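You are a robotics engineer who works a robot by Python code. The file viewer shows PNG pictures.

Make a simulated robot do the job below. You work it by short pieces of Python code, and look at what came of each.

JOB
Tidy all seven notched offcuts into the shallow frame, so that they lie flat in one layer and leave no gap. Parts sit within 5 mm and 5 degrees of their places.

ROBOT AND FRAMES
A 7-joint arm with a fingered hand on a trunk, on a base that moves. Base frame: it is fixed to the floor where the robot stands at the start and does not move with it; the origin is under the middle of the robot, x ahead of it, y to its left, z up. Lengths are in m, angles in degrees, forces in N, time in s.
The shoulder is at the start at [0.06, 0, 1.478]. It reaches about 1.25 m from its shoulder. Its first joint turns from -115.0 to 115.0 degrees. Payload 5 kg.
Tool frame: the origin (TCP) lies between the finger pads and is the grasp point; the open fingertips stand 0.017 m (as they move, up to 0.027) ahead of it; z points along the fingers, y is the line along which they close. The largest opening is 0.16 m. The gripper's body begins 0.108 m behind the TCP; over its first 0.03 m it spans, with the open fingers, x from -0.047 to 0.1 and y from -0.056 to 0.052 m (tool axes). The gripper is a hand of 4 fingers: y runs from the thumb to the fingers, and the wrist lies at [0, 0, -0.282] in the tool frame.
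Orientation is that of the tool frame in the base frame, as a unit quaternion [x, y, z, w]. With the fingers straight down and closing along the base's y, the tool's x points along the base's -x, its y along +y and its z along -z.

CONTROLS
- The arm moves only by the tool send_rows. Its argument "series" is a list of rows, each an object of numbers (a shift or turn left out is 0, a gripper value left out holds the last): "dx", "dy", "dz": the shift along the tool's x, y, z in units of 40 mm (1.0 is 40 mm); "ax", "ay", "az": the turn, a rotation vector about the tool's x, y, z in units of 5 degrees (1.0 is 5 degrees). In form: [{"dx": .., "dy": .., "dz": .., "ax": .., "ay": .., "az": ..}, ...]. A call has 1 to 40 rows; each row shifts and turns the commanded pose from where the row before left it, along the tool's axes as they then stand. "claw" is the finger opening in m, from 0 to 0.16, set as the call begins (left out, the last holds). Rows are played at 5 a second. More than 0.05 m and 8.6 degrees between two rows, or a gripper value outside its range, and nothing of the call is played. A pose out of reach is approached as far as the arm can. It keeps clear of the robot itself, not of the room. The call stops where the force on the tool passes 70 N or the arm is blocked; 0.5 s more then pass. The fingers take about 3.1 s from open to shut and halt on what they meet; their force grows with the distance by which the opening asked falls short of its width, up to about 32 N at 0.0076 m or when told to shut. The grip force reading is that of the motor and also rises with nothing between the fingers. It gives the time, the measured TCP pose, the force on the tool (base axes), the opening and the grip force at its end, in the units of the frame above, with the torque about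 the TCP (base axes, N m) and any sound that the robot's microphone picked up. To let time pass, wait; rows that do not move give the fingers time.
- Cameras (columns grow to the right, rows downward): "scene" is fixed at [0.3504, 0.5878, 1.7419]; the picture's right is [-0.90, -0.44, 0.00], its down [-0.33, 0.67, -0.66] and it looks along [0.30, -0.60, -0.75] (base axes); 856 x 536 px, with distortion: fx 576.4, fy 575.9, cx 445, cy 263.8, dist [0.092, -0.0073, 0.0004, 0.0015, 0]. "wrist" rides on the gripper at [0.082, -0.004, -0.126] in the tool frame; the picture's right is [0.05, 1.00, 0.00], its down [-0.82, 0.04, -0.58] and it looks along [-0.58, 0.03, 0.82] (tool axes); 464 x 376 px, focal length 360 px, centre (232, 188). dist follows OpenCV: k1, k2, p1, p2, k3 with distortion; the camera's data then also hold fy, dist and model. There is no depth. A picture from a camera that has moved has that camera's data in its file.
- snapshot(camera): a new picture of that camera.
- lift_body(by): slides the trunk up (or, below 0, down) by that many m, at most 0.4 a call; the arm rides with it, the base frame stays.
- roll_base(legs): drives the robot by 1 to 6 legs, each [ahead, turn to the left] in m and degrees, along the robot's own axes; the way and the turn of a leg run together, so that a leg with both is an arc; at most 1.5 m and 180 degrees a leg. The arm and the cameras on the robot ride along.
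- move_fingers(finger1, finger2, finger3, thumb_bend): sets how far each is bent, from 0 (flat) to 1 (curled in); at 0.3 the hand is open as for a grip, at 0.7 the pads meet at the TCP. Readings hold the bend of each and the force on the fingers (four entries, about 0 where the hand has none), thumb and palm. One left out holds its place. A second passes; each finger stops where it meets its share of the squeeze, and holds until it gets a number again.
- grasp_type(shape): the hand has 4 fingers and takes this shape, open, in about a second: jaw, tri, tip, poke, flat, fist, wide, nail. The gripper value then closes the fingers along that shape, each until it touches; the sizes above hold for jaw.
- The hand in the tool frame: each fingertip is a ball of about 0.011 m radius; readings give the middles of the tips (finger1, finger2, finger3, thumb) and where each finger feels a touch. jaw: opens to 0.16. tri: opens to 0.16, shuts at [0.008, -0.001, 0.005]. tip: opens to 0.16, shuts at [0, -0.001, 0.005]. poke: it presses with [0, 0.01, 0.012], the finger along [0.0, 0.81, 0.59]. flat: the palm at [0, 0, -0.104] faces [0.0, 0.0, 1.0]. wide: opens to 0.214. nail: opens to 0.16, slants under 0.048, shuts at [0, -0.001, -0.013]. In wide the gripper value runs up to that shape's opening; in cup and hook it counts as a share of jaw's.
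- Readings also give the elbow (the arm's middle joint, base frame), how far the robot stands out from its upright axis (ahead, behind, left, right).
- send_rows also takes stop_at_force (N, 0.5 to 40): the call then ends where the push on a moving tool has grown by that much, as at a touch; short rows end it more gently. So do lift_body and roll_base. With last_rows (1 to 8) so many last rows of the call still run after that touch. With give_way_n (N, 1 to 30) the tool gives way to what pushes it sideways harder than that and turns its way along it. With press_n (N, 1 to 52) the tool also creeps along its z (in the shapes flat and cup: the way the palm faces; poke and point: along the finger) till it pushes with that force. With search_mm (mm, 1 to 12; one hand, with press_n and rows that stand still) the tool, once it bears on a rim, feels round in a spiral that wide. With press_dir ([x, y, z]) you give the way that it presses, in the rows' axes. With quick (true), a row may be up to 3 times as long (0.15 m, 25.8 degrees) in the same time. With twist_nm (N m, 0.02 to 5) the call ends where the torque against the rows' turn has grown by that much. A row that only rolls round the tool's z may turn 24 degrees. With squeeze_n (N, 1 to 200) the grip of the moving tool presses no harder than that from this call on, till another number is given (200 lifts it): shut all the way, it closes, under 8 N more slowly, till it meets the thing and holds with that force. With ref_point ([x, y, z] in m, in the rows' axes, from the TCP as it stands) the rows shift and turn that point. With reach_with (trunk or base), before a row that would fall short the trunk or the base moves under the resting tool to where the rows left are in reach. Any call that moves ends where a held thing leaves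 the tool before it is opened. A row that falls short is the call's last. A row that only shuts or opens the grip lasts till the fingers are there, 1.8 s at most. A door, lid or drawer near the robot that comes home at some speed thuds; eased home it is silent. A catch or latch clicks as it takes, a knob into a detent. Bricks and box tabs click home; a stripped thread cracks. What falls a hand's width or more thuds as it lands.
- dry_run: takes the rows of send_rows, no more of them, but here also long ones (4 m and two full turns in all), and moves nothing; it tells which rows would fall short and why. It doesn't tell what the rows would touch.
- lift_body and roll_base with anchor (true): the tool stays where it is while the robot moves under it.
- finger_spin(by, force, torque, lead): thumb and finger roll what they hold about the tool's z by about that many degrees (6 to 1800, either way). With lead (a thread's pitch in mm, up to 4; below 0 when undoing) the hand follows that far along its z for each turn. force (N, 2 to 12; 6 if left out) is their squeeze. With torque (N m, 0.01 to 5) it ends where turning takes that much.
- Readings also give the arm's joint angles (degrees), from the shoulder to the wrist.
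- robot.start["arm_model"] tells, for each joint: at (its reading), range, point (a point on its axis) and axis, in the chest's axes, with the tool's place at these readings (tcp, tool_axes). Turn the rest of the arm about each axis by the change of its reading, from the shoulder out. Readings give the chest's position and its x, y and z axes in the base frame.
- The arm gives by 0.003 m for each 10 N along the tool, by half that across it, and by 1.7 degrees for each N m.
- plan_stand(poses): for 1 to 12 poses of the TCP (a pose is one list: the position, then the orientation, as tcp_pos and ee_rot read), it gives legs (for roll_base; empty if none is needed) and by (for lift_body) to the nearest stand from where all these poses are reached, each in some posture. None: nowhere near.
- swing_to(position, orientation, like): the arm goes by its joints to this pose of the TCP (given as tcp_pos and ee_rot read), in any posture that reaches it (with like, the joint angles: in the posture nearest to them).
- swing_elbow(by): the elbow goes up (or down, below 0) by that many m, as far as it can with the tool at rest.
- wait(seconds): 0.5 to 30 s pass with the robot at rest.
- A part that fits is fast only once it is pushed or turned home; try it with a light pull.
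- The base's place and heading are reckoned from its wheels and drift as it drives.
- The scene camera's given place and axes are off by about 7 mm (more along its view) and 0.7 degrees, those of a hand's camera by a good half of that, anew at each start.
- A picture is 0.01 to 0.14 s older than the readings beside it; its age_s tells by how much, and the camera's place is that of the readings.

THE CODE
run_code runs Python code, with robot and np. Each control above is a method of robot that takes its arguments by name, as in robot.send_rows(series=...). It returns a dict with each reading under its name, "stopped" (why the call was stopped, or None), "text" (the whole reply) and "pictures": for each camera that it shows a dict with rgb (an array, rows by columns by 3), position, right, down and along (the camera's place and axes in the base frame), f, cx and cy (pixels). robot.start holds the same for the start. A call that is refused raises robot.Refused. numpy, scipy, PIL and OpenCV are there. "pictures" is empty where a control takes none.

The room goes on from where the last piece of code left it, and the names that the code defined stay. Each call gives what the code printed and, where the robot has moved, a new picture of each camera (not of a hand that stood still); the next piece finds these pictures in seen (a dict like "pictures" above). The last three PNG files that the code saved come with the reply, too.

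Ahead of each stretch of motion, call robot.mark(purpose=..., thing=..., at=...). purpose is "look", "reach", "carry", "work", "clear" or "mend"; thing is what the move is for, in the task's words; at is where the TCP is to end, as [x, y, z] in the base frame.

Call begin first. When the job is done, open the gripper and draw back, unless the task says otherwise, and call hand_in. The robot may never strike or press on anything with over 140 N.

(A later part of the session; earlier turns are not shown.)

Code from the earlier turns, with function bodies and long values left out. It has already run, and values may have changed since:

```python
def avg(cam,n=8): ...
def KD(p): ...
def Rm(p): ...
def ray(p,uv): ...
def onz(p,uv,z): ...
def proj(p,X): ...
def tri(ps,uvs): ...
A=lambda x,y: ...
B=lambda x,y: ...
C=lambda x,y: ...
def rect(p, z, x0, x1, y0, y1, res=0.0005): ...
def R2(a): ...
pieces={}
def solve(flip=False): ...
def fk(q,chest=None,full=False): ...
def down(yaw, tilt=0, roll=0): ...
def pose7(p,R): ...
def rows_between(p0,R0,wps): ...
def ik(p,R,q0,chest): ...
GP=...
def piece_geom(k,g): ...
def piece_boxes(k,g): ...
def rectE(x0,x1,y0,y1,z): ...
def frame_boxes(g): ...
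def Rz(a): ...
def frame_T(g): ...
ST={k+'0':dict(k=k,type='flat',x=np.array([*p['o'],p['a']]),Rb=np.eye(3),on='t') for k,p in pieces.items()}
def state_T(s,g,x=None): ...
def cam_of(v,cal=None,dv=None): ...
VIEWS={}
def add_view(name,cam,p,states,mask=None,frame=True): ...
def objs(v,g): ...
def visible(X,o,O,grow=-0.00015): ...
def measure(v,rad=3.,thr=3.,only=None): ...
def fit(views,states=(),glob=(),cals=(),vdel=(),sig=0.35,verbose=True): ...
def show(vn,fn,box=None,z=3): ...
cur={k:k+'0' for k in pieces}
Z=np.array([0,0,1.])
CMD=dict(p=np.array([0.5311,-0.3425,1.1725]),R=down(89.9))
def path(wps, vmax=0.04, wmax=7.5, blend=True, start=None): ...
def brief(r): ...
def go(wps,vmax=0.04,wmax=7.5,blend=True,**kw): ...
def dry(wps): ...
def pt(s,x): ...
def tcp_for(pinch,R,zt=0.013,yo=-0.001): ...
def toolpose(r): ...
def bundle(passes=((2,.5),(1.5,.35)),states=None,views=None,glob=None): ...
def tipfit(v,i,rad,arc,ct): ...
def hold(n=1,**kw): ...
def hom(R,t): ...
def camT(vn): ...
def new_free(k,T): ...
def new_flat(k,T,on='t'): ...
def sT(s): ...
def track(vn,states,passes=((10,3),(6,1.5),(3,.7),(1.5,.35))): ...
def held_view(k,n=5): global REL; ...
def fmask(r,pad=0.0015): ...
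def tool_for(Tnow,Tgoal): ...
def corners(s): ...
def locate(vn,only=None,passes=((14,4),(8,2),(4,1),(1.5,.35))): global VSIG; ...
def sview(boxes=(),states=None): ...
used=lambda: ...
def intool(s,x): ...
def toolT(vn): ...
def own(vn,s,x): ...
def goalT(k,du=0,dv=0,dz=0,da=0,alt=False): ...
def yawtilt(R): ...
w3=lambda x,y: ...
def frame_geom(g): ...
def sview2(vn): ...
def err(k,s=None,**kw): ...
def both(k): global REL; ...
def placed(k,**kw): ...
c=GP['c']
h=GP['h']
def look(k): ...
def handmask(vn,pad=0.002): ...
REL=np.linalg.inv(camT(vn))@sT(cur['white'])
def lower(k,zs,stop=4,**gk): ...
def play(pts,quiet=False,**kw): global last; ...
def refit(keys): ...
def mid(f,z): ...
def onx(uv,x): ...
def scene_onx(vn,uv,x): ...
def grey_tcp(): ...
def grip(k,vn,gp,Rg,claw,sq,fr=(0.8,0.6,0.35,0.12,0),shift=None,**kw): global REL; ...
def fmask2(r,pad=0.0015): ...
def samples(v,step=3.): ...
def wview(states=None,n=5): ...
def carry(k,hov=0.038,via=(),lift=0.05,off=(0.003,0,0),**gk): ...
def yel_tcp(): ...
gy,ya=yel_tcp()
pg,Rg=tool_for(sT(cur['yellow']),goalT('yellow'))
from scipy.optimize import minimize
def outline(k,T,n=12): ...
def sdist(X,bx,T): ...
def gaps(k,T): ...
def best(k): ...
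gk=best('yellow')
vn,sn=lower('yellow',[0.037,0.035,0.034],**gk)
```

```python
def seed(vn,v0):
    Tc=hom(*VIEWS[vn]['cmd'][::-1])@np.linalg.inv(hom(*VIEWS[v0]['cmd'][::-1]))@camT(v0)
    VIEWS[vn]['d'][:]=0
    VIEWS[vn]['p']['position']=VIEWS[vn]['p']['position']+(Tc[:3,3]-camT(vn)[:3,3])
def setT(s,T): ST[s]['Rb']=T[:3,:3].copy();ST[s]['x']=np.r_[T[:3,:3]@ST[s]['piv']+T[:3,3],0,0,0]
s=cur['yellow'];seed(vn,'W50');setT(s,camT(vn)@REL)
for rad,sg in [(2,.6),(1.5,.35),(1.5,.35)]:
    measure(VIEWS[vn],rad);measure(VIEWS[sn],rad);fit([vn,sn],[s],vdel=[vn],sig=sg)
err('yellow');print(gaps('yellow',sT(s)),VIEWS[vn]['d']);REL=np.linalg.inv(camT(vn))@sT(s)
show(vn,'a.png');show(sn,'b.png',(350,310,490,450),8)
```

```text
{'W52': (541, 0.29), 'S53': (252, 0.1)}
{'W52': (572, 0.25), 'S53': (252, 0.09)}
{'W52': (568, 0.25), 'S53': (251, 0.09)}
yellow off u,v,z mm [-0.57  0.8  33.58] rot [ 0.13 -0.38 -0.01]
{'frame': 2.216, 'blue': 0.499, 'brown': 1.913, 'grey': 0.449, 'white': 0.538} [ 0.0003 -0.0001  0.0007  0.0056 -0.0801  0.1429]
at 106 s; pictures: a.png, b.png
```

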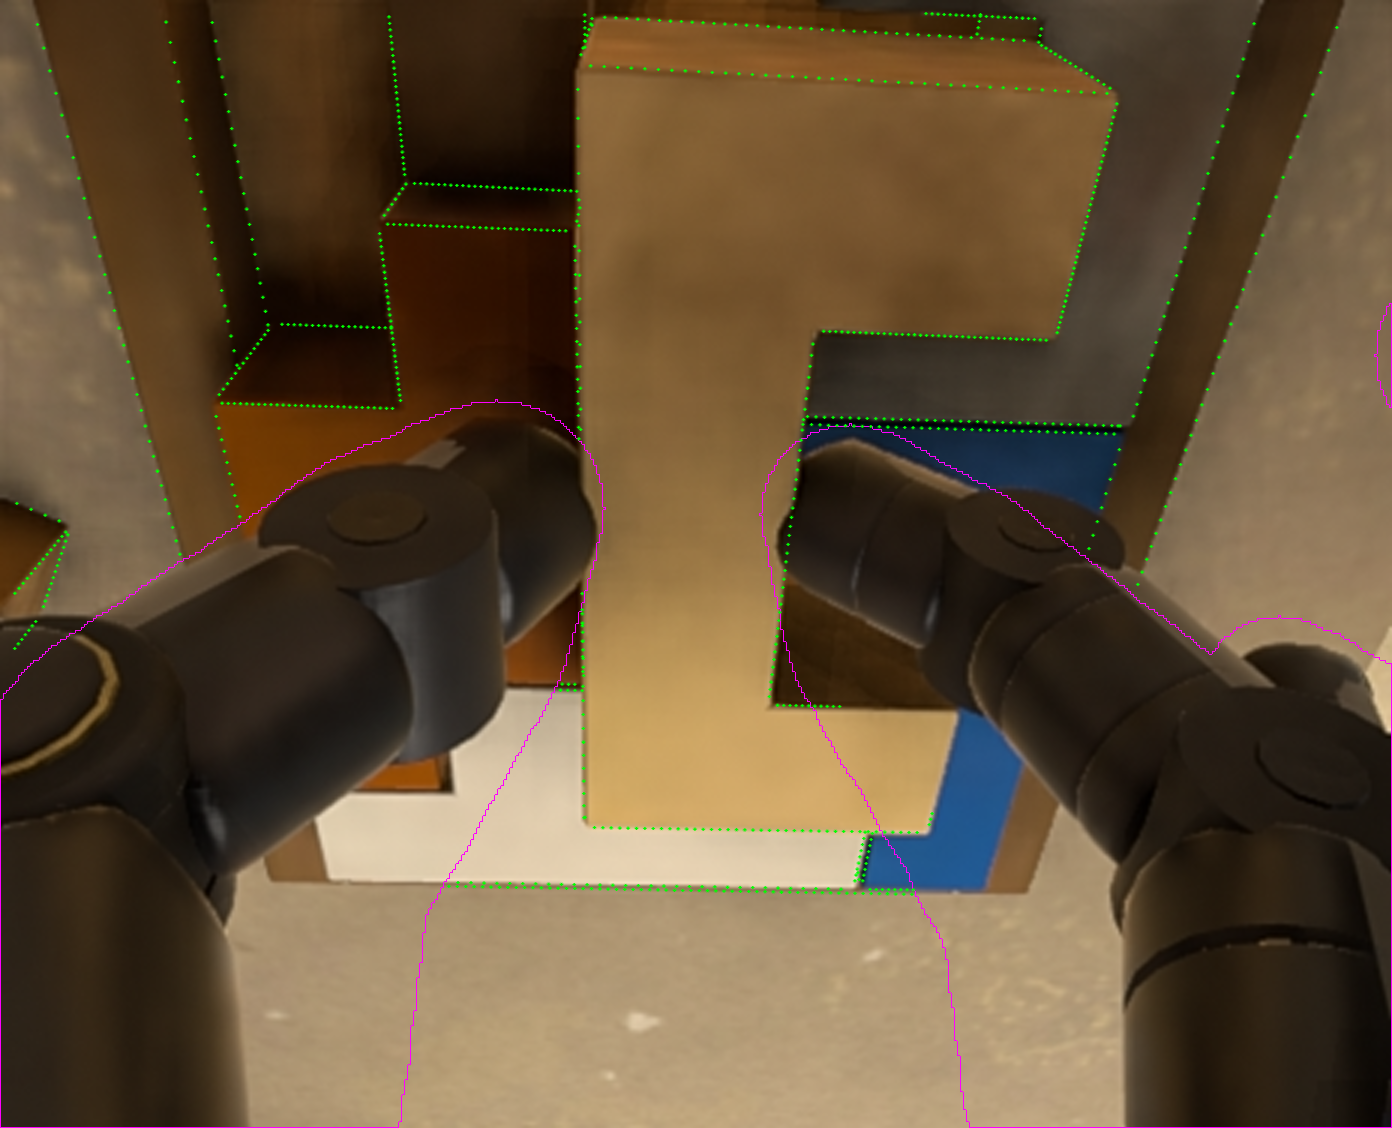

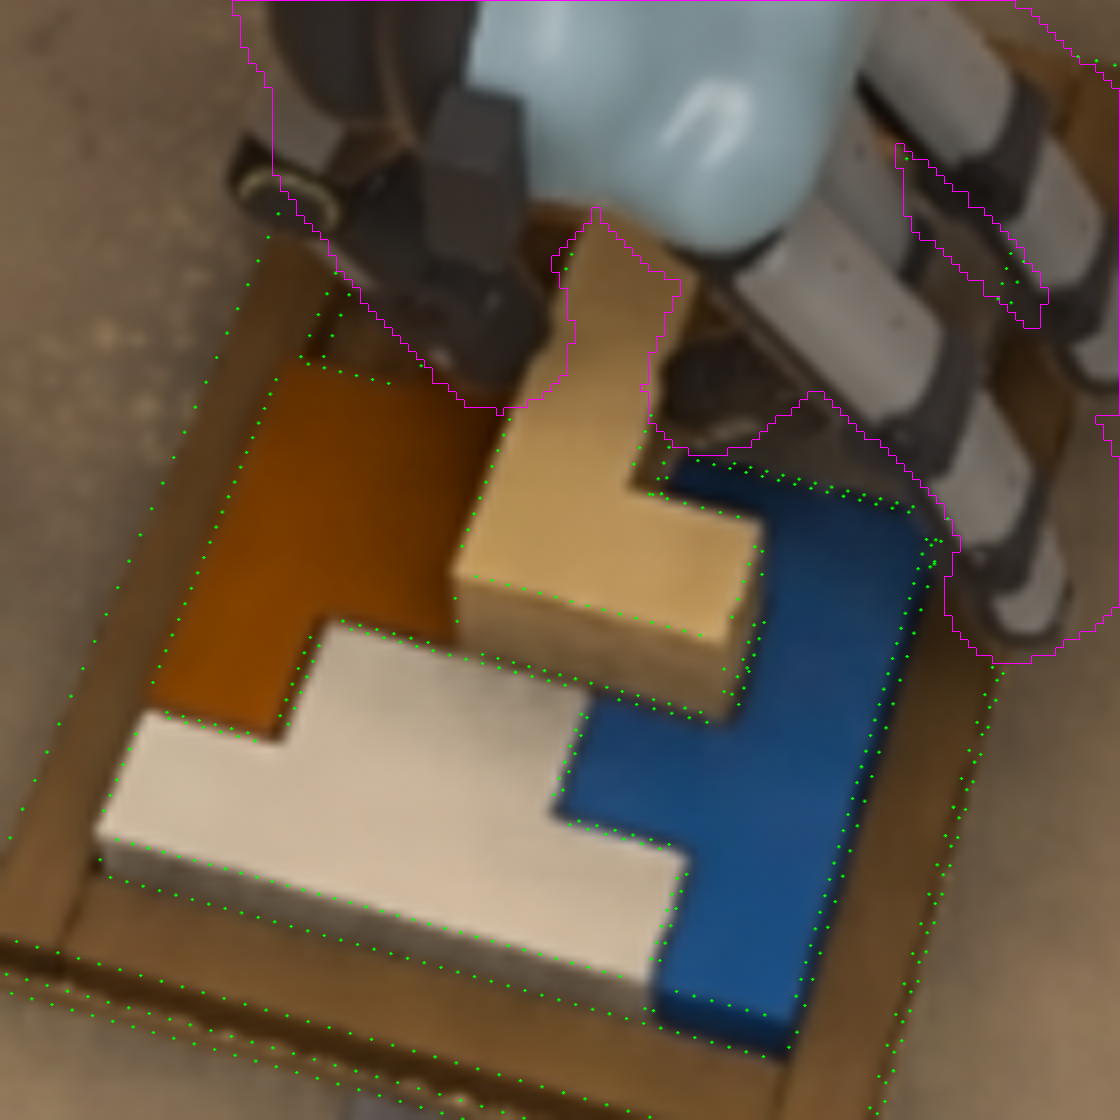

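```python
def step_view(k,v0,flat=False):
    global REL
    vn=wview();seed(vn,v0);T=camT(vn)@REL
    nm=new_flat(k,T,'f') if flat else new_free(k,T);VIEWS[vn]['states']=list(cur.values());sn=sview2(vn)
    st=[o for o in cur.values() if o!=nm]+['frame']
    for rad,sg in [(2.5,.7),(1.5,.35)]:
        measure(VIEWS[vn],rad,only=st);fit([vn],vdel=[vn],sig=sg,verbose=False)
    if not flat: setT(nm,camT(vn)@REL)
    for rad,sg in ([(6,1.5)] if flat else [])+[(3,.7),(2,.5)]:
        measure(VIEWS[vn],rad,only=[nm]);fit([vn],[nm],sig=sg,verbose=False)
    for rad,sg in [(1.5,.35),(1.5,.35)]:
        measure(VIEWS[vn],rad);measure(VIEWS[sn],rad);fit([vn,sn],[nm],vdel=[vn],sig=sg,verbose=False)
    REL=np.linalg.inv(camT(vn))@sT(nm);err(k);print(gaps(k,sT(nm)),VIEWS[vn]['d']);show(vn,'a.png');show(sn,'b.png',(330,280,510,480),5);return vn,sn
def lower(k,zs,v0,stop=4,**gk):
    pg,Rg=tool_for(sT(cur[k]),goalT(k,**gk))
    r=play([(pg+z*Z,Rg) for z in zs]+[(pg+zs[-1]*Z,Rg)]*1,stop_at_force=stop)
    return step_view(k,v0)
vn,sn=lower('yellow',[0.0335,0.031,0.027,0.023,0.020,0.0185],vn,stop=3,du=-0.0003,dv=0.00015,da=0.1)
```

```text
err mm [-3.9  0.3  3. ] deg [0.11 0.33 0.05]
{'stopped': None, 'time': 108.0, 'tcp_pos': [0.6081, 0.1326, 0.9098], 'ft_force': [0.3, 0.8, 0.4], 'ft_torque': [0.02, -0.04, -0.02], 'grip_width': 0.0259, 'grip_force': 18.0, 'joint angles': [-33.5, 68.0, -7.9, 136.3, -19.0, -23.8, -142.4], 'elbow': [0.7159, 0.2596, 1.6266], 'finger forces': [0.0, 15.9, 0.1, 0.0, 16.8, 0.0], 'fingertips': [[0.0296, 0.0968, 0.0032], [0.0003, 0.0213, 0.0053], [-0.0296, 0.0936, 0.0041], [0.0003, -0.0247, 0.0033]], 'chest position': [0.2533, -0.001, 1.4783]}
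['touch: [-, [-0.0005, 0.0125, 0.0049], -, [0.0002, -0.0151, 0.0043]]', "joints allow a turn about the tool's z of: [330.0, -100.0]"]
yellow off u,v,z mm [ 0.1   0.15 19.18] rot [0.45 0.66 0.36]
{'frame': 1.189, 'blue': 1.275, 'brown': 1.862, 'grey': 1.228, 'white': 0.991} [-0.0007  0.0004 -0.0004 -0.101  -0.0119  0.0885]
at 108 s; pictures: scene, wrist, a.png, b.png
```

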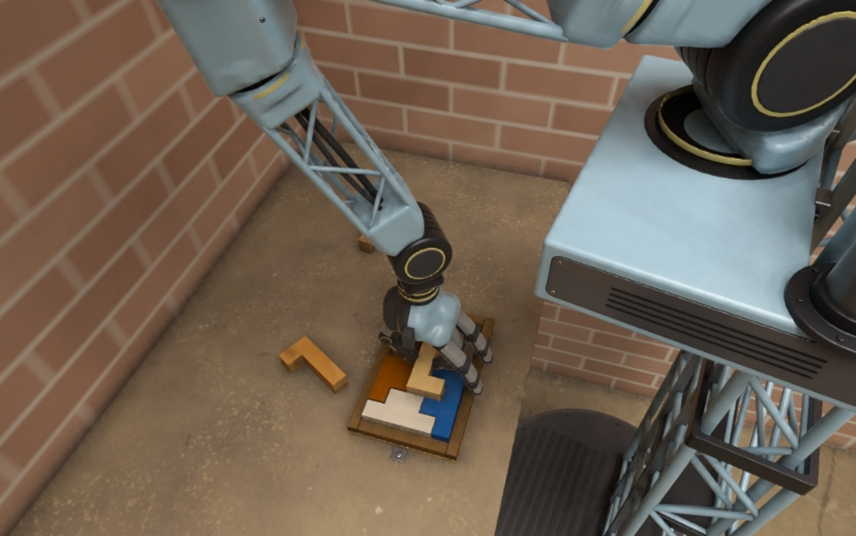

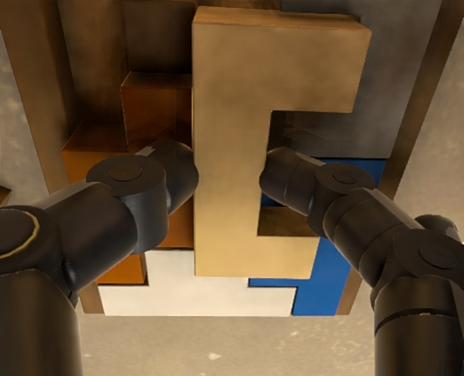

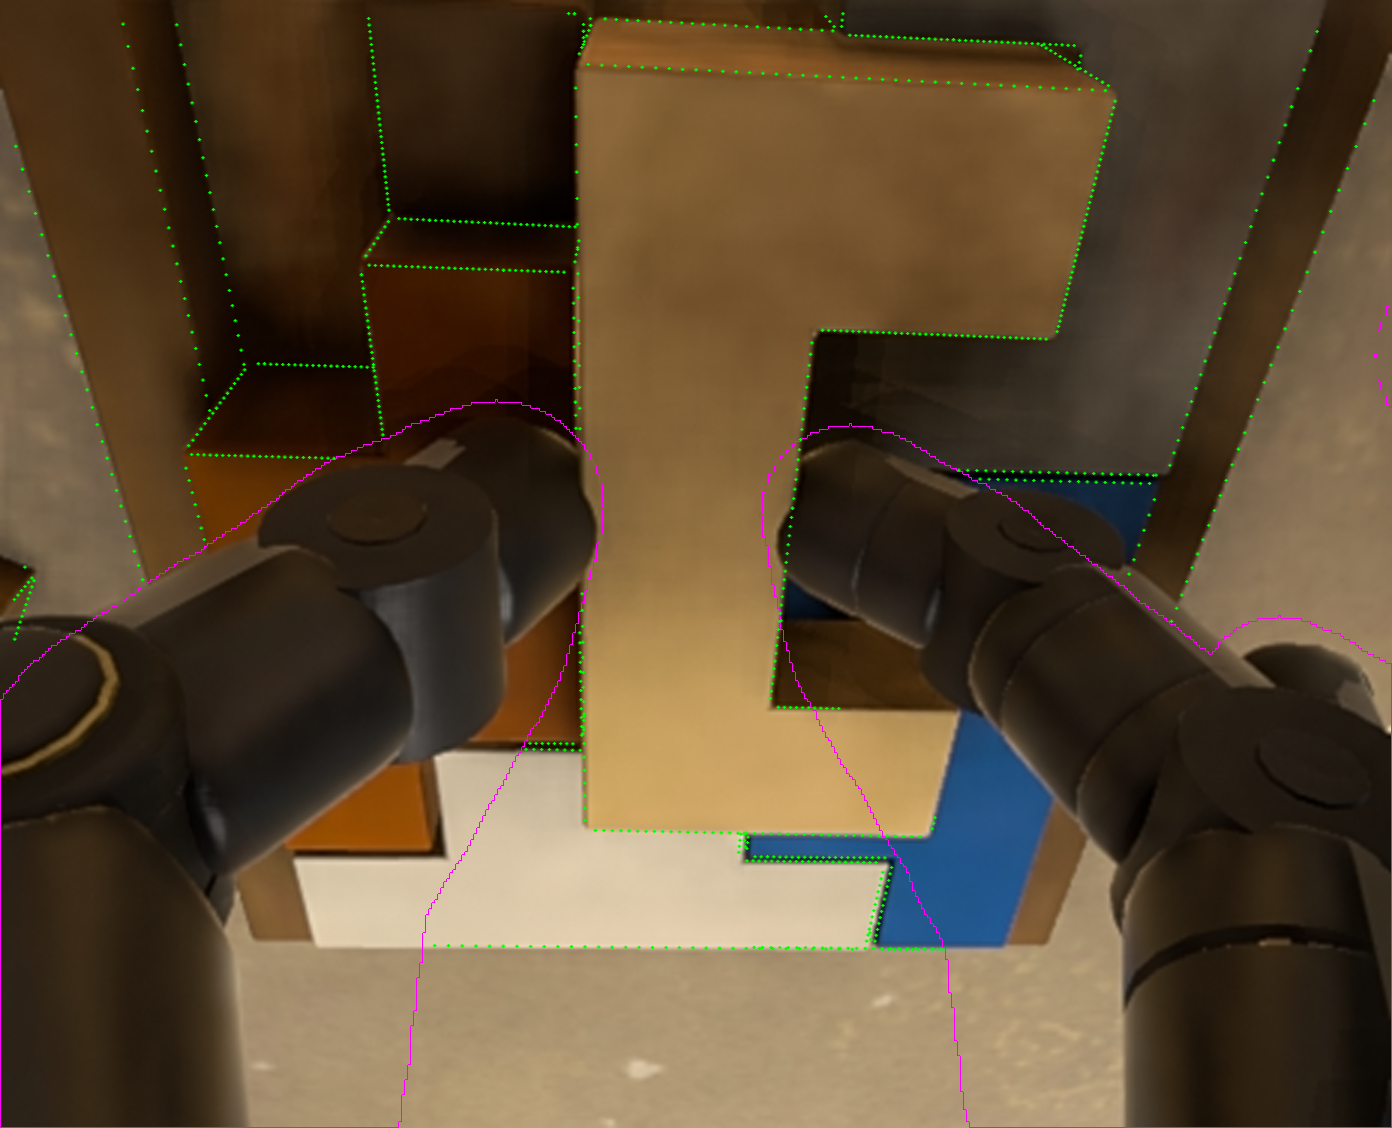

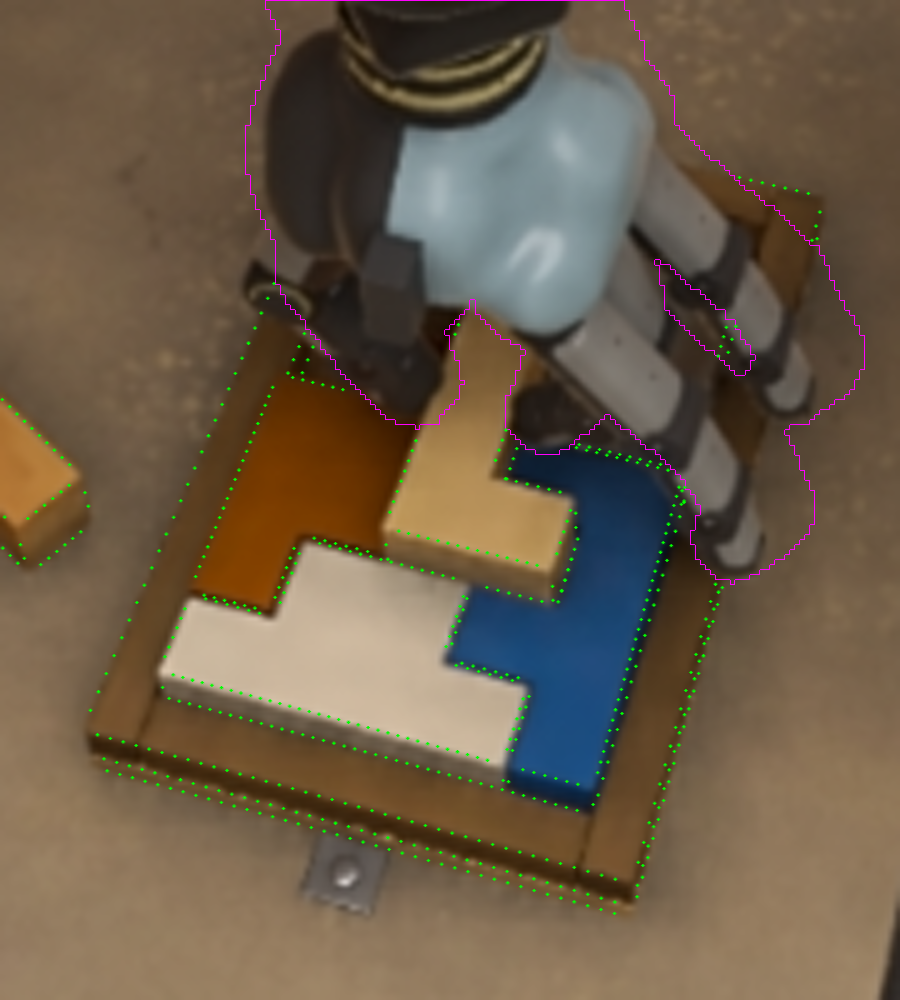

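```python
robot.mark(purpose='clear',thing='yellow notched offcut',at=(CMD['p']+0.05*Z).tolist())
r=hold(1,claw=0.037)
vn,sn=step_view('yellow',vn,flat=True)
```

```text
err mm [-4.1  0.3  2.6] deg [ 0.2   0.25 -0.03]
{'stopped': None, 'time': 109.3, 'tcp_pos': [0.6079, 0.1326, 0.9094], 'ft_force': [-1.0, -0.4, 1.3], 'ft_torque': [0.01, -0.04, 0.0], 'grip_width': 0.0387, 'grip_force': 0.1, 'joint angles': [-33.6, 68.1, -8.0, 136.3, -18.9, -23.9, -142.4], 'elbow': [0.7145, 0.2584, 1.6249], 'finger forces': [0.2, 0.1, 0.1, 0.0, 1.6, 0.0], 'fingertips': [[0.0296, 0.0968, 0.0032], [-0.0002, 0.0262, 0.0053], [-0.0296, 0.0936, 0.0041], [0.0007, -0.03, 0.0029]], 'chest position': [0.2533, -0.0011, 1.4783]}
['mean force: [-0.42, 0.03, 1.38]', 'touch: [-, -, -, [-0.0036, -0.0341, 0.0177]]', "joints allow a turn about the tool's z of: [330.0, -100.0]"]
yellow off u,v,z mm [-0.81 -0.19  0.  ] rot [0.   0.   0.41]
{'frame': 2.062, 'blue': 0.804, 'brown': 2.8, 'grey': 0.965, 'white': 1.45} [ 0.0008 -0.0001 -0.0004 -0.1272  0.145  -0.0485]
at 109 s; pictures: scene, wrist, a.png, b.png
```

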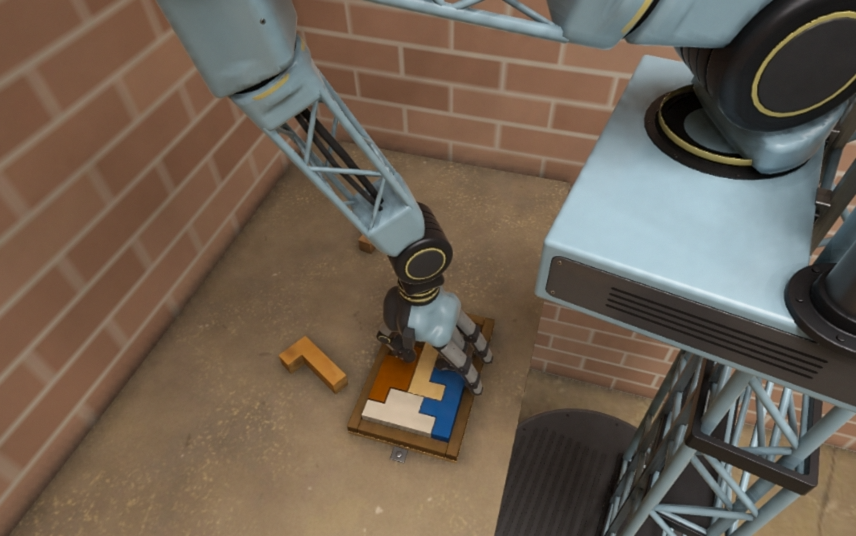

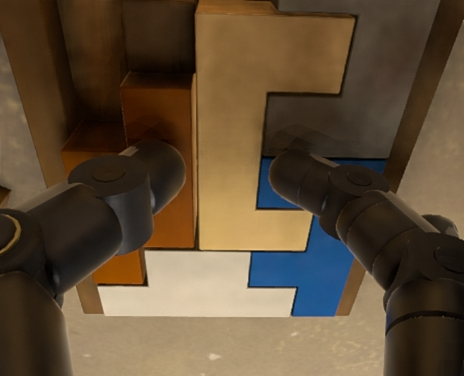

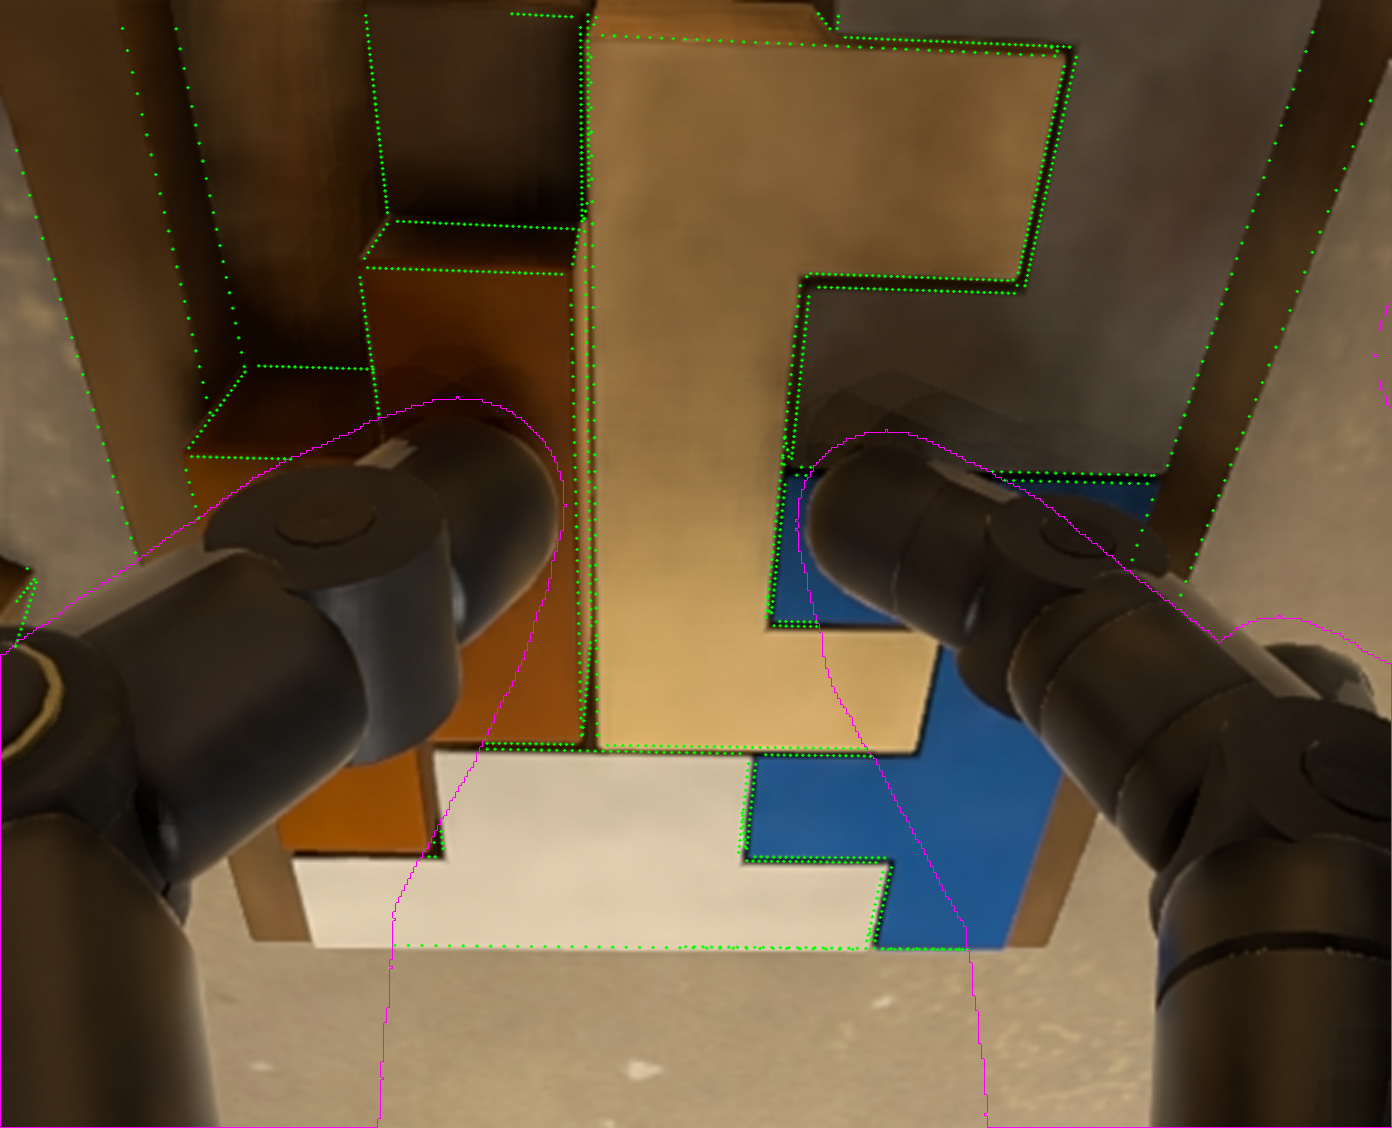

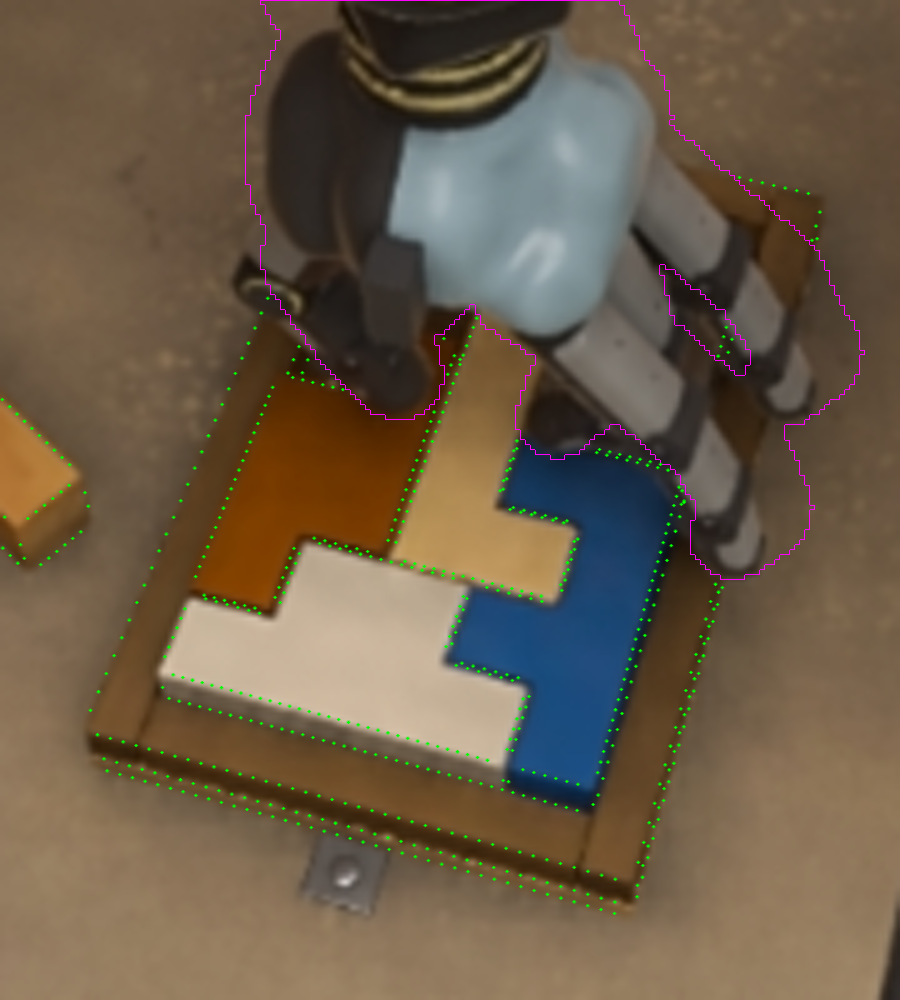

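```python
play([(CMD['p']+d*Z,CMD['R']) for d in (0.006,0.018)],quiet=True)
def tan_tcp():
    s=cur['tan'];ya=ST[s]['x'][2]
    return tcp_for(pt(s,[2.5*c,1.53*c,h/2-0.0068]),down(ya),zt=0.006,yo=-0.0035),ya
gt,ya=tan_tcp()
robot.mark(purpose='reach',thing='tan notched offcut',at=gt.tolist())
wps=[((gt+CMD['p'])/2*[1,1,0]+0.95*Z,(140,0)),(gt+0.038*Z,(ya,0))]
r=go(wps,claw=0.106)
vn=look('tan')
```

```text
err mm [-3.   0.5  3. ] deg [ 0.11  0.46 -0.08]
{'stopped': None, 'time': 113.5, 'tcp_pos': [0.8576, -0.1142, 0.9211], 'ft_force': [-0.3, -0.1, -0.4], 'ft_torque': [0.04, -0.03, 0.01], 'grip_width': 0.1032, 'grip_force': 0.1, 'joint angles': [12.2, 64.2, 0.2, 110.0, -0.3, 6.2, -102.1], 'elbow': [0.7689, -0.0981, 1.6558], 'finger forces': [0.0, 0.0, 0.1, 0.1, 0.0, 0.1], 'fingertips': [[0.0299, 0.1249, -0.015], [-0.0004, 0.0628, 0.0066], [-0.0301, 0.1234, -0.0139], [0.0006, -0.065, 0.0035]], 'chest position': [0.2535, -0.0012, 1.4785]}
["joints allow a turn about the tool's z of: [340.0, -140.0]"]
{'W58': (233, 0.17)}
piece moved [0.001  0.0001 0.0925] dv [ 0.      0.0002 -0.0003 -0.0521 -0.015  -0.0108] tool-cmd [-2.1 -0.9  1.7]
at 113 s; pictures: scene, wrist, a.png
```

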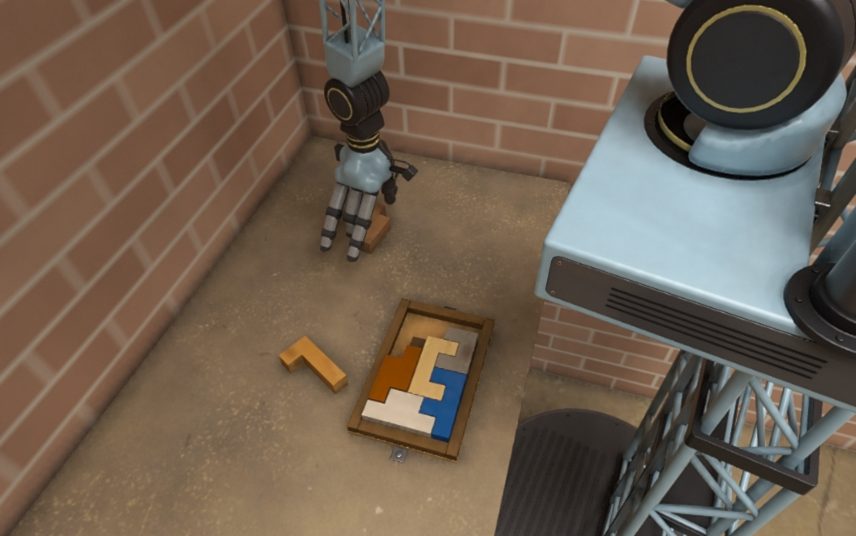

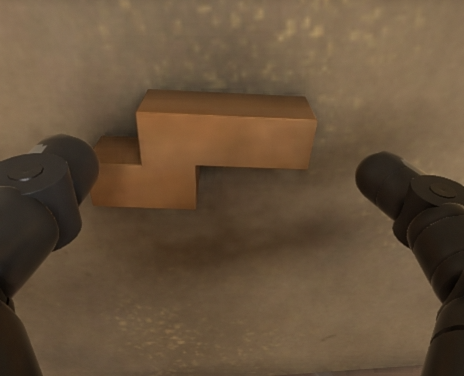

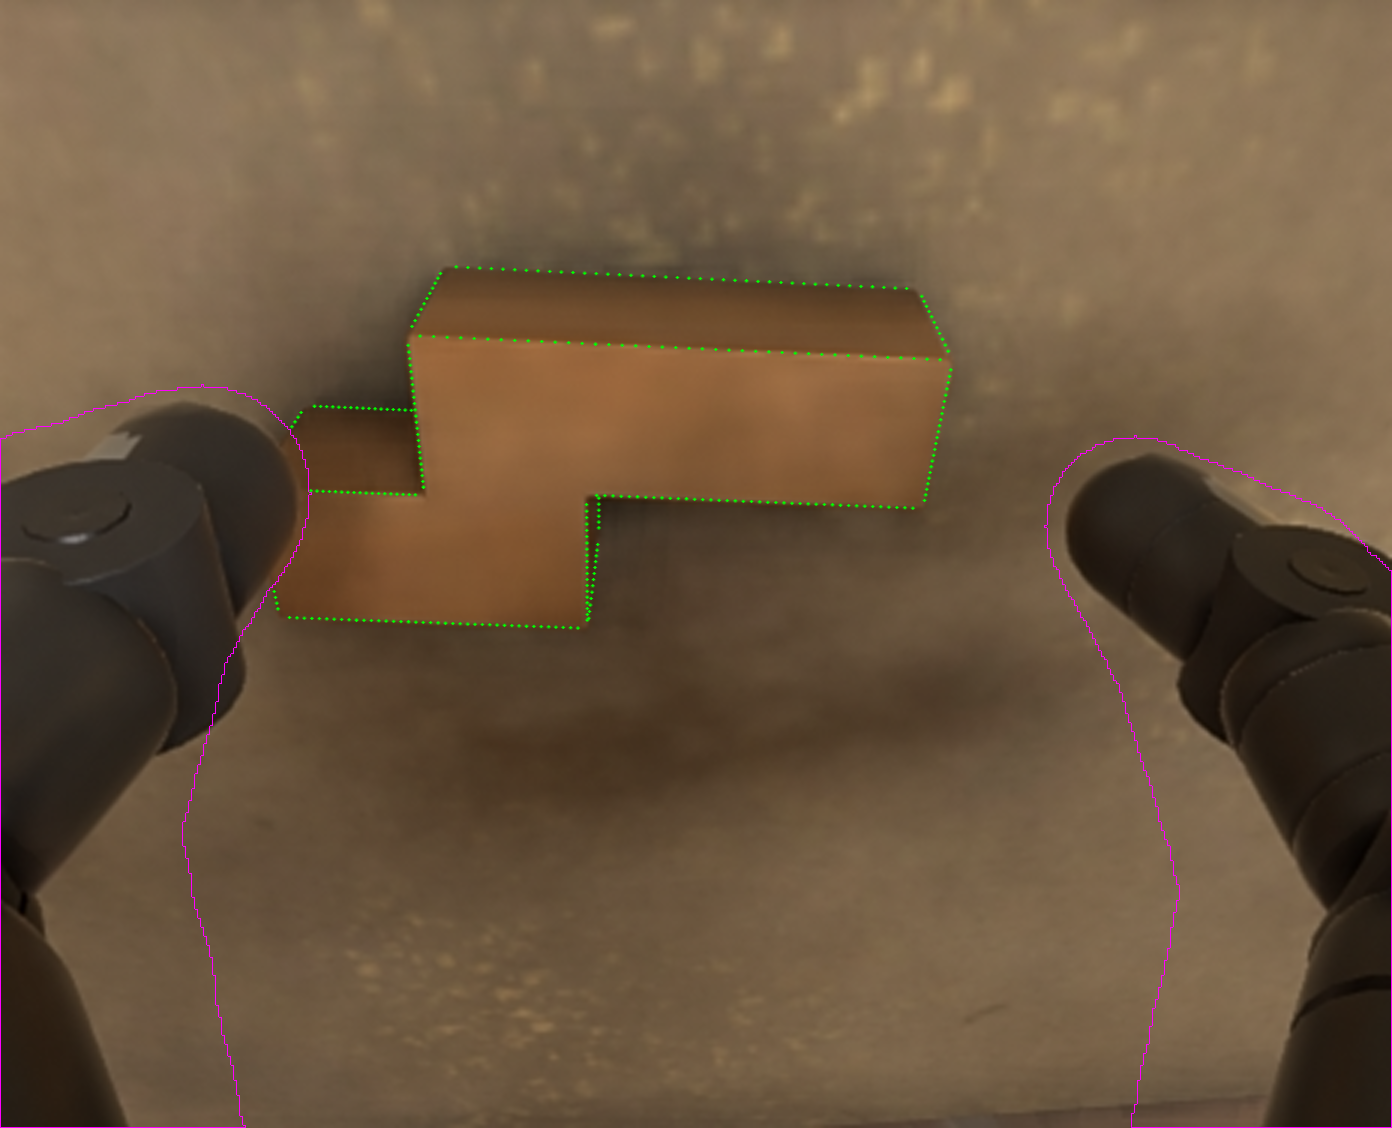

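```python
gt,ya=tan_tcp()
vn=grip('tan',vn,gt,down(ya),0.072,20,fr=(0.75,0.45,0.2,0.05,0))
```

```text
err mm [-3.2  0.7  1.3] deg [0.11 0.34 0.17]
{'stopped': None, 'time': 116.5, 'tcp_pos': [0.8604, -0.1131, 0.8797], 'ft_force': [1.0, 0.1, 0.2], 'ft_torque': [-0.02, 0.01, 0.03], 'grip_width': 0.0789, 'grip_force': 20.0, 'joint angles': [12.0, 68.8, 0.2, 106.7, -0.8, 4.8, -101.4], 'elbow': [0.7823, -0.0995, 1.6165], 'finger forces': [0.0, 19.4, 0.0, 0.0, 19.3, 0.0], 'fingertips': [[0.0299, 0.1085, -0.0026], [-0.0002, 0.0471, 0.0061], [-0.0304, 0.1073, -0.0018], [-0.0003, -0.0548, 0.0033]], 'chest position': [0.254, -0.0006, 1.4778]}
['mean force: [0.11, 0.2, 0.16]', 'touch: [-, [0.0002, 0.0412, 0.0063], -, [0.0, -0.0456, 0.0042]]', "joints allow a turn about the tool's z of: [340.0, -140.0]"]
{'W59': (182, 0.21)}
[ 0.9064 -0.1904 90.4066] [ 0.9048 -0.1917 88.7634] [-0.     -0.0004  0.0005 -0.0933 -0.0055 -0.0043]
tips in own frame (mm) [[183.4, 77.8, 17.2], [122.9, 46.0, 8.2], [184.0, 17.5, 16.0], [21.1, 43.0, 10.9]]
at 117 s; pictures: scene, wrist, a.png
```

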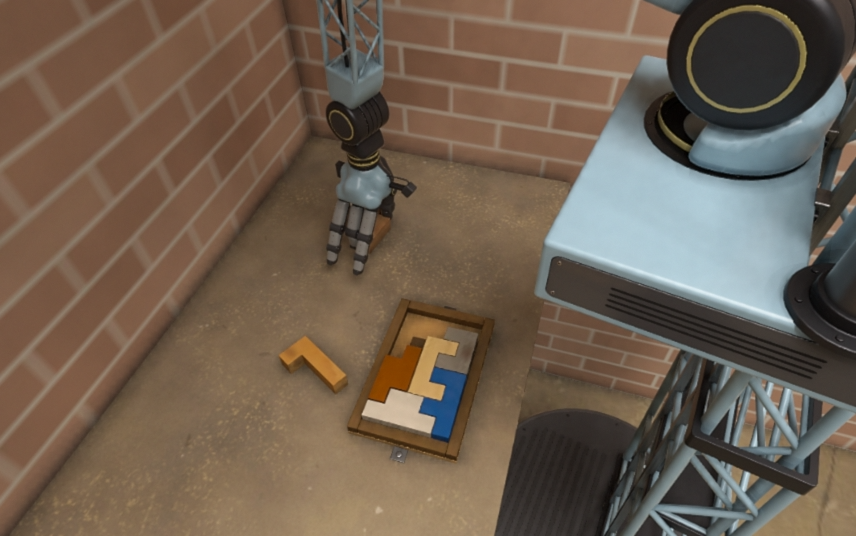

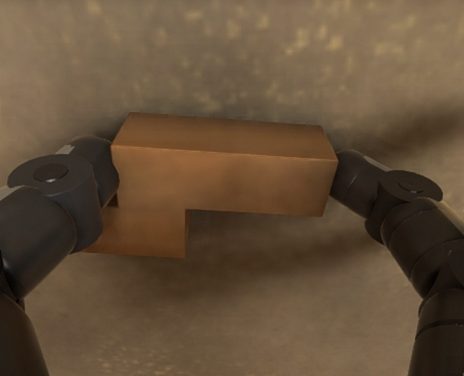

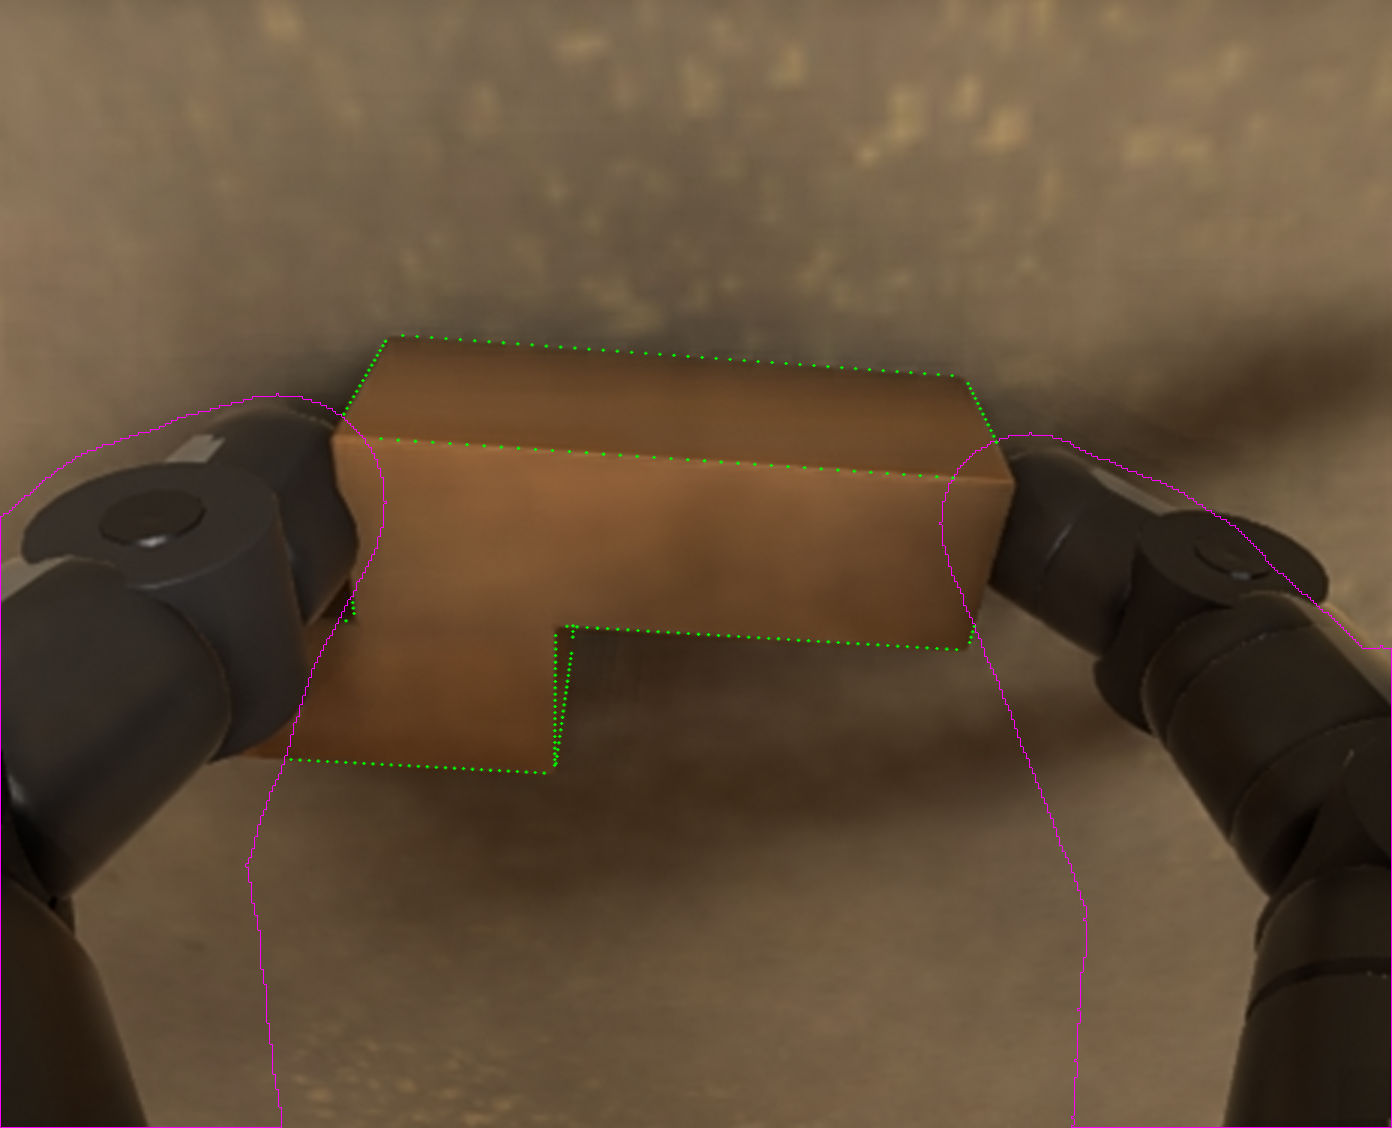

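```python
pg,Rg=tool_for(sT(cur['tan']),goalT('tan'))
vn,sn=carry('tan',lift=0.05,via=[((CMD['p']+pg)/2*[1,1,0]+0.955*Z,(140,0))],off=(0.004,0,0))
```

```text
[0.5944 0.0252 0.8872] (np.float64(-168.1), array([0., 0., 0.]))
err mm [-3.  -1.3  2.2] deg [-0.23 -0.11  0.09]
{'stopped': None, 'time': 120.8, 'tcp_pos': [0.5954, 0.0239, 0.9274], 'ft_force': [0.4, -0.2, -0.4], 'ft_torque': [0.01, 0.03, 0.01], 'grip_width': 0.0789, 'grip_force': 20.2, 'joint angles': [-25.0, 69.9, -15.7, 142.9, -26.0, -35.0, -150.7], 'elbow': [0.758, 0.1946, 1.6103], 'finger forces': [0.0, 19.2, 0.0, 0.1, 19.2, 0.0], 'fingertips': [[0.0301, 0.1059, 0.0001], [-0.0002, 0.0471, 0.0061], [-0.0298, 0.0948, 0.0036], [-0.0003, -0.0548, 0.0033]], 'chest position': [0.2534, -0.0008, 1.4768]}
['touch: [-, [0.0, 0.0412, 0.0063], -, [0.0003, -0.0444, 0.0043]]', "joints allow a turn about the tool's z of: [350.0, -70.0]"]
{'W60': (759, 0.2)}
tan2 slip in piece axes deg [1.28 0.14 0.25] mm [-0.1 -0.2  0.1] sd [0.0001 0.0001 0.0002 0.1373 0.2249 0.1541] dv [-0.      0.0004 -0.0015 -0.0606 -0.0125 -0.0159]
{'W60': (760, 0.2), 'S61': (329, 0.15)}
tan off u,v,z mm [-1.74 -0.64 39.57] rot [-1.19 -0.4   0.35]
at 121 s; pictures: scene, wrist, a.png, b.png
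```

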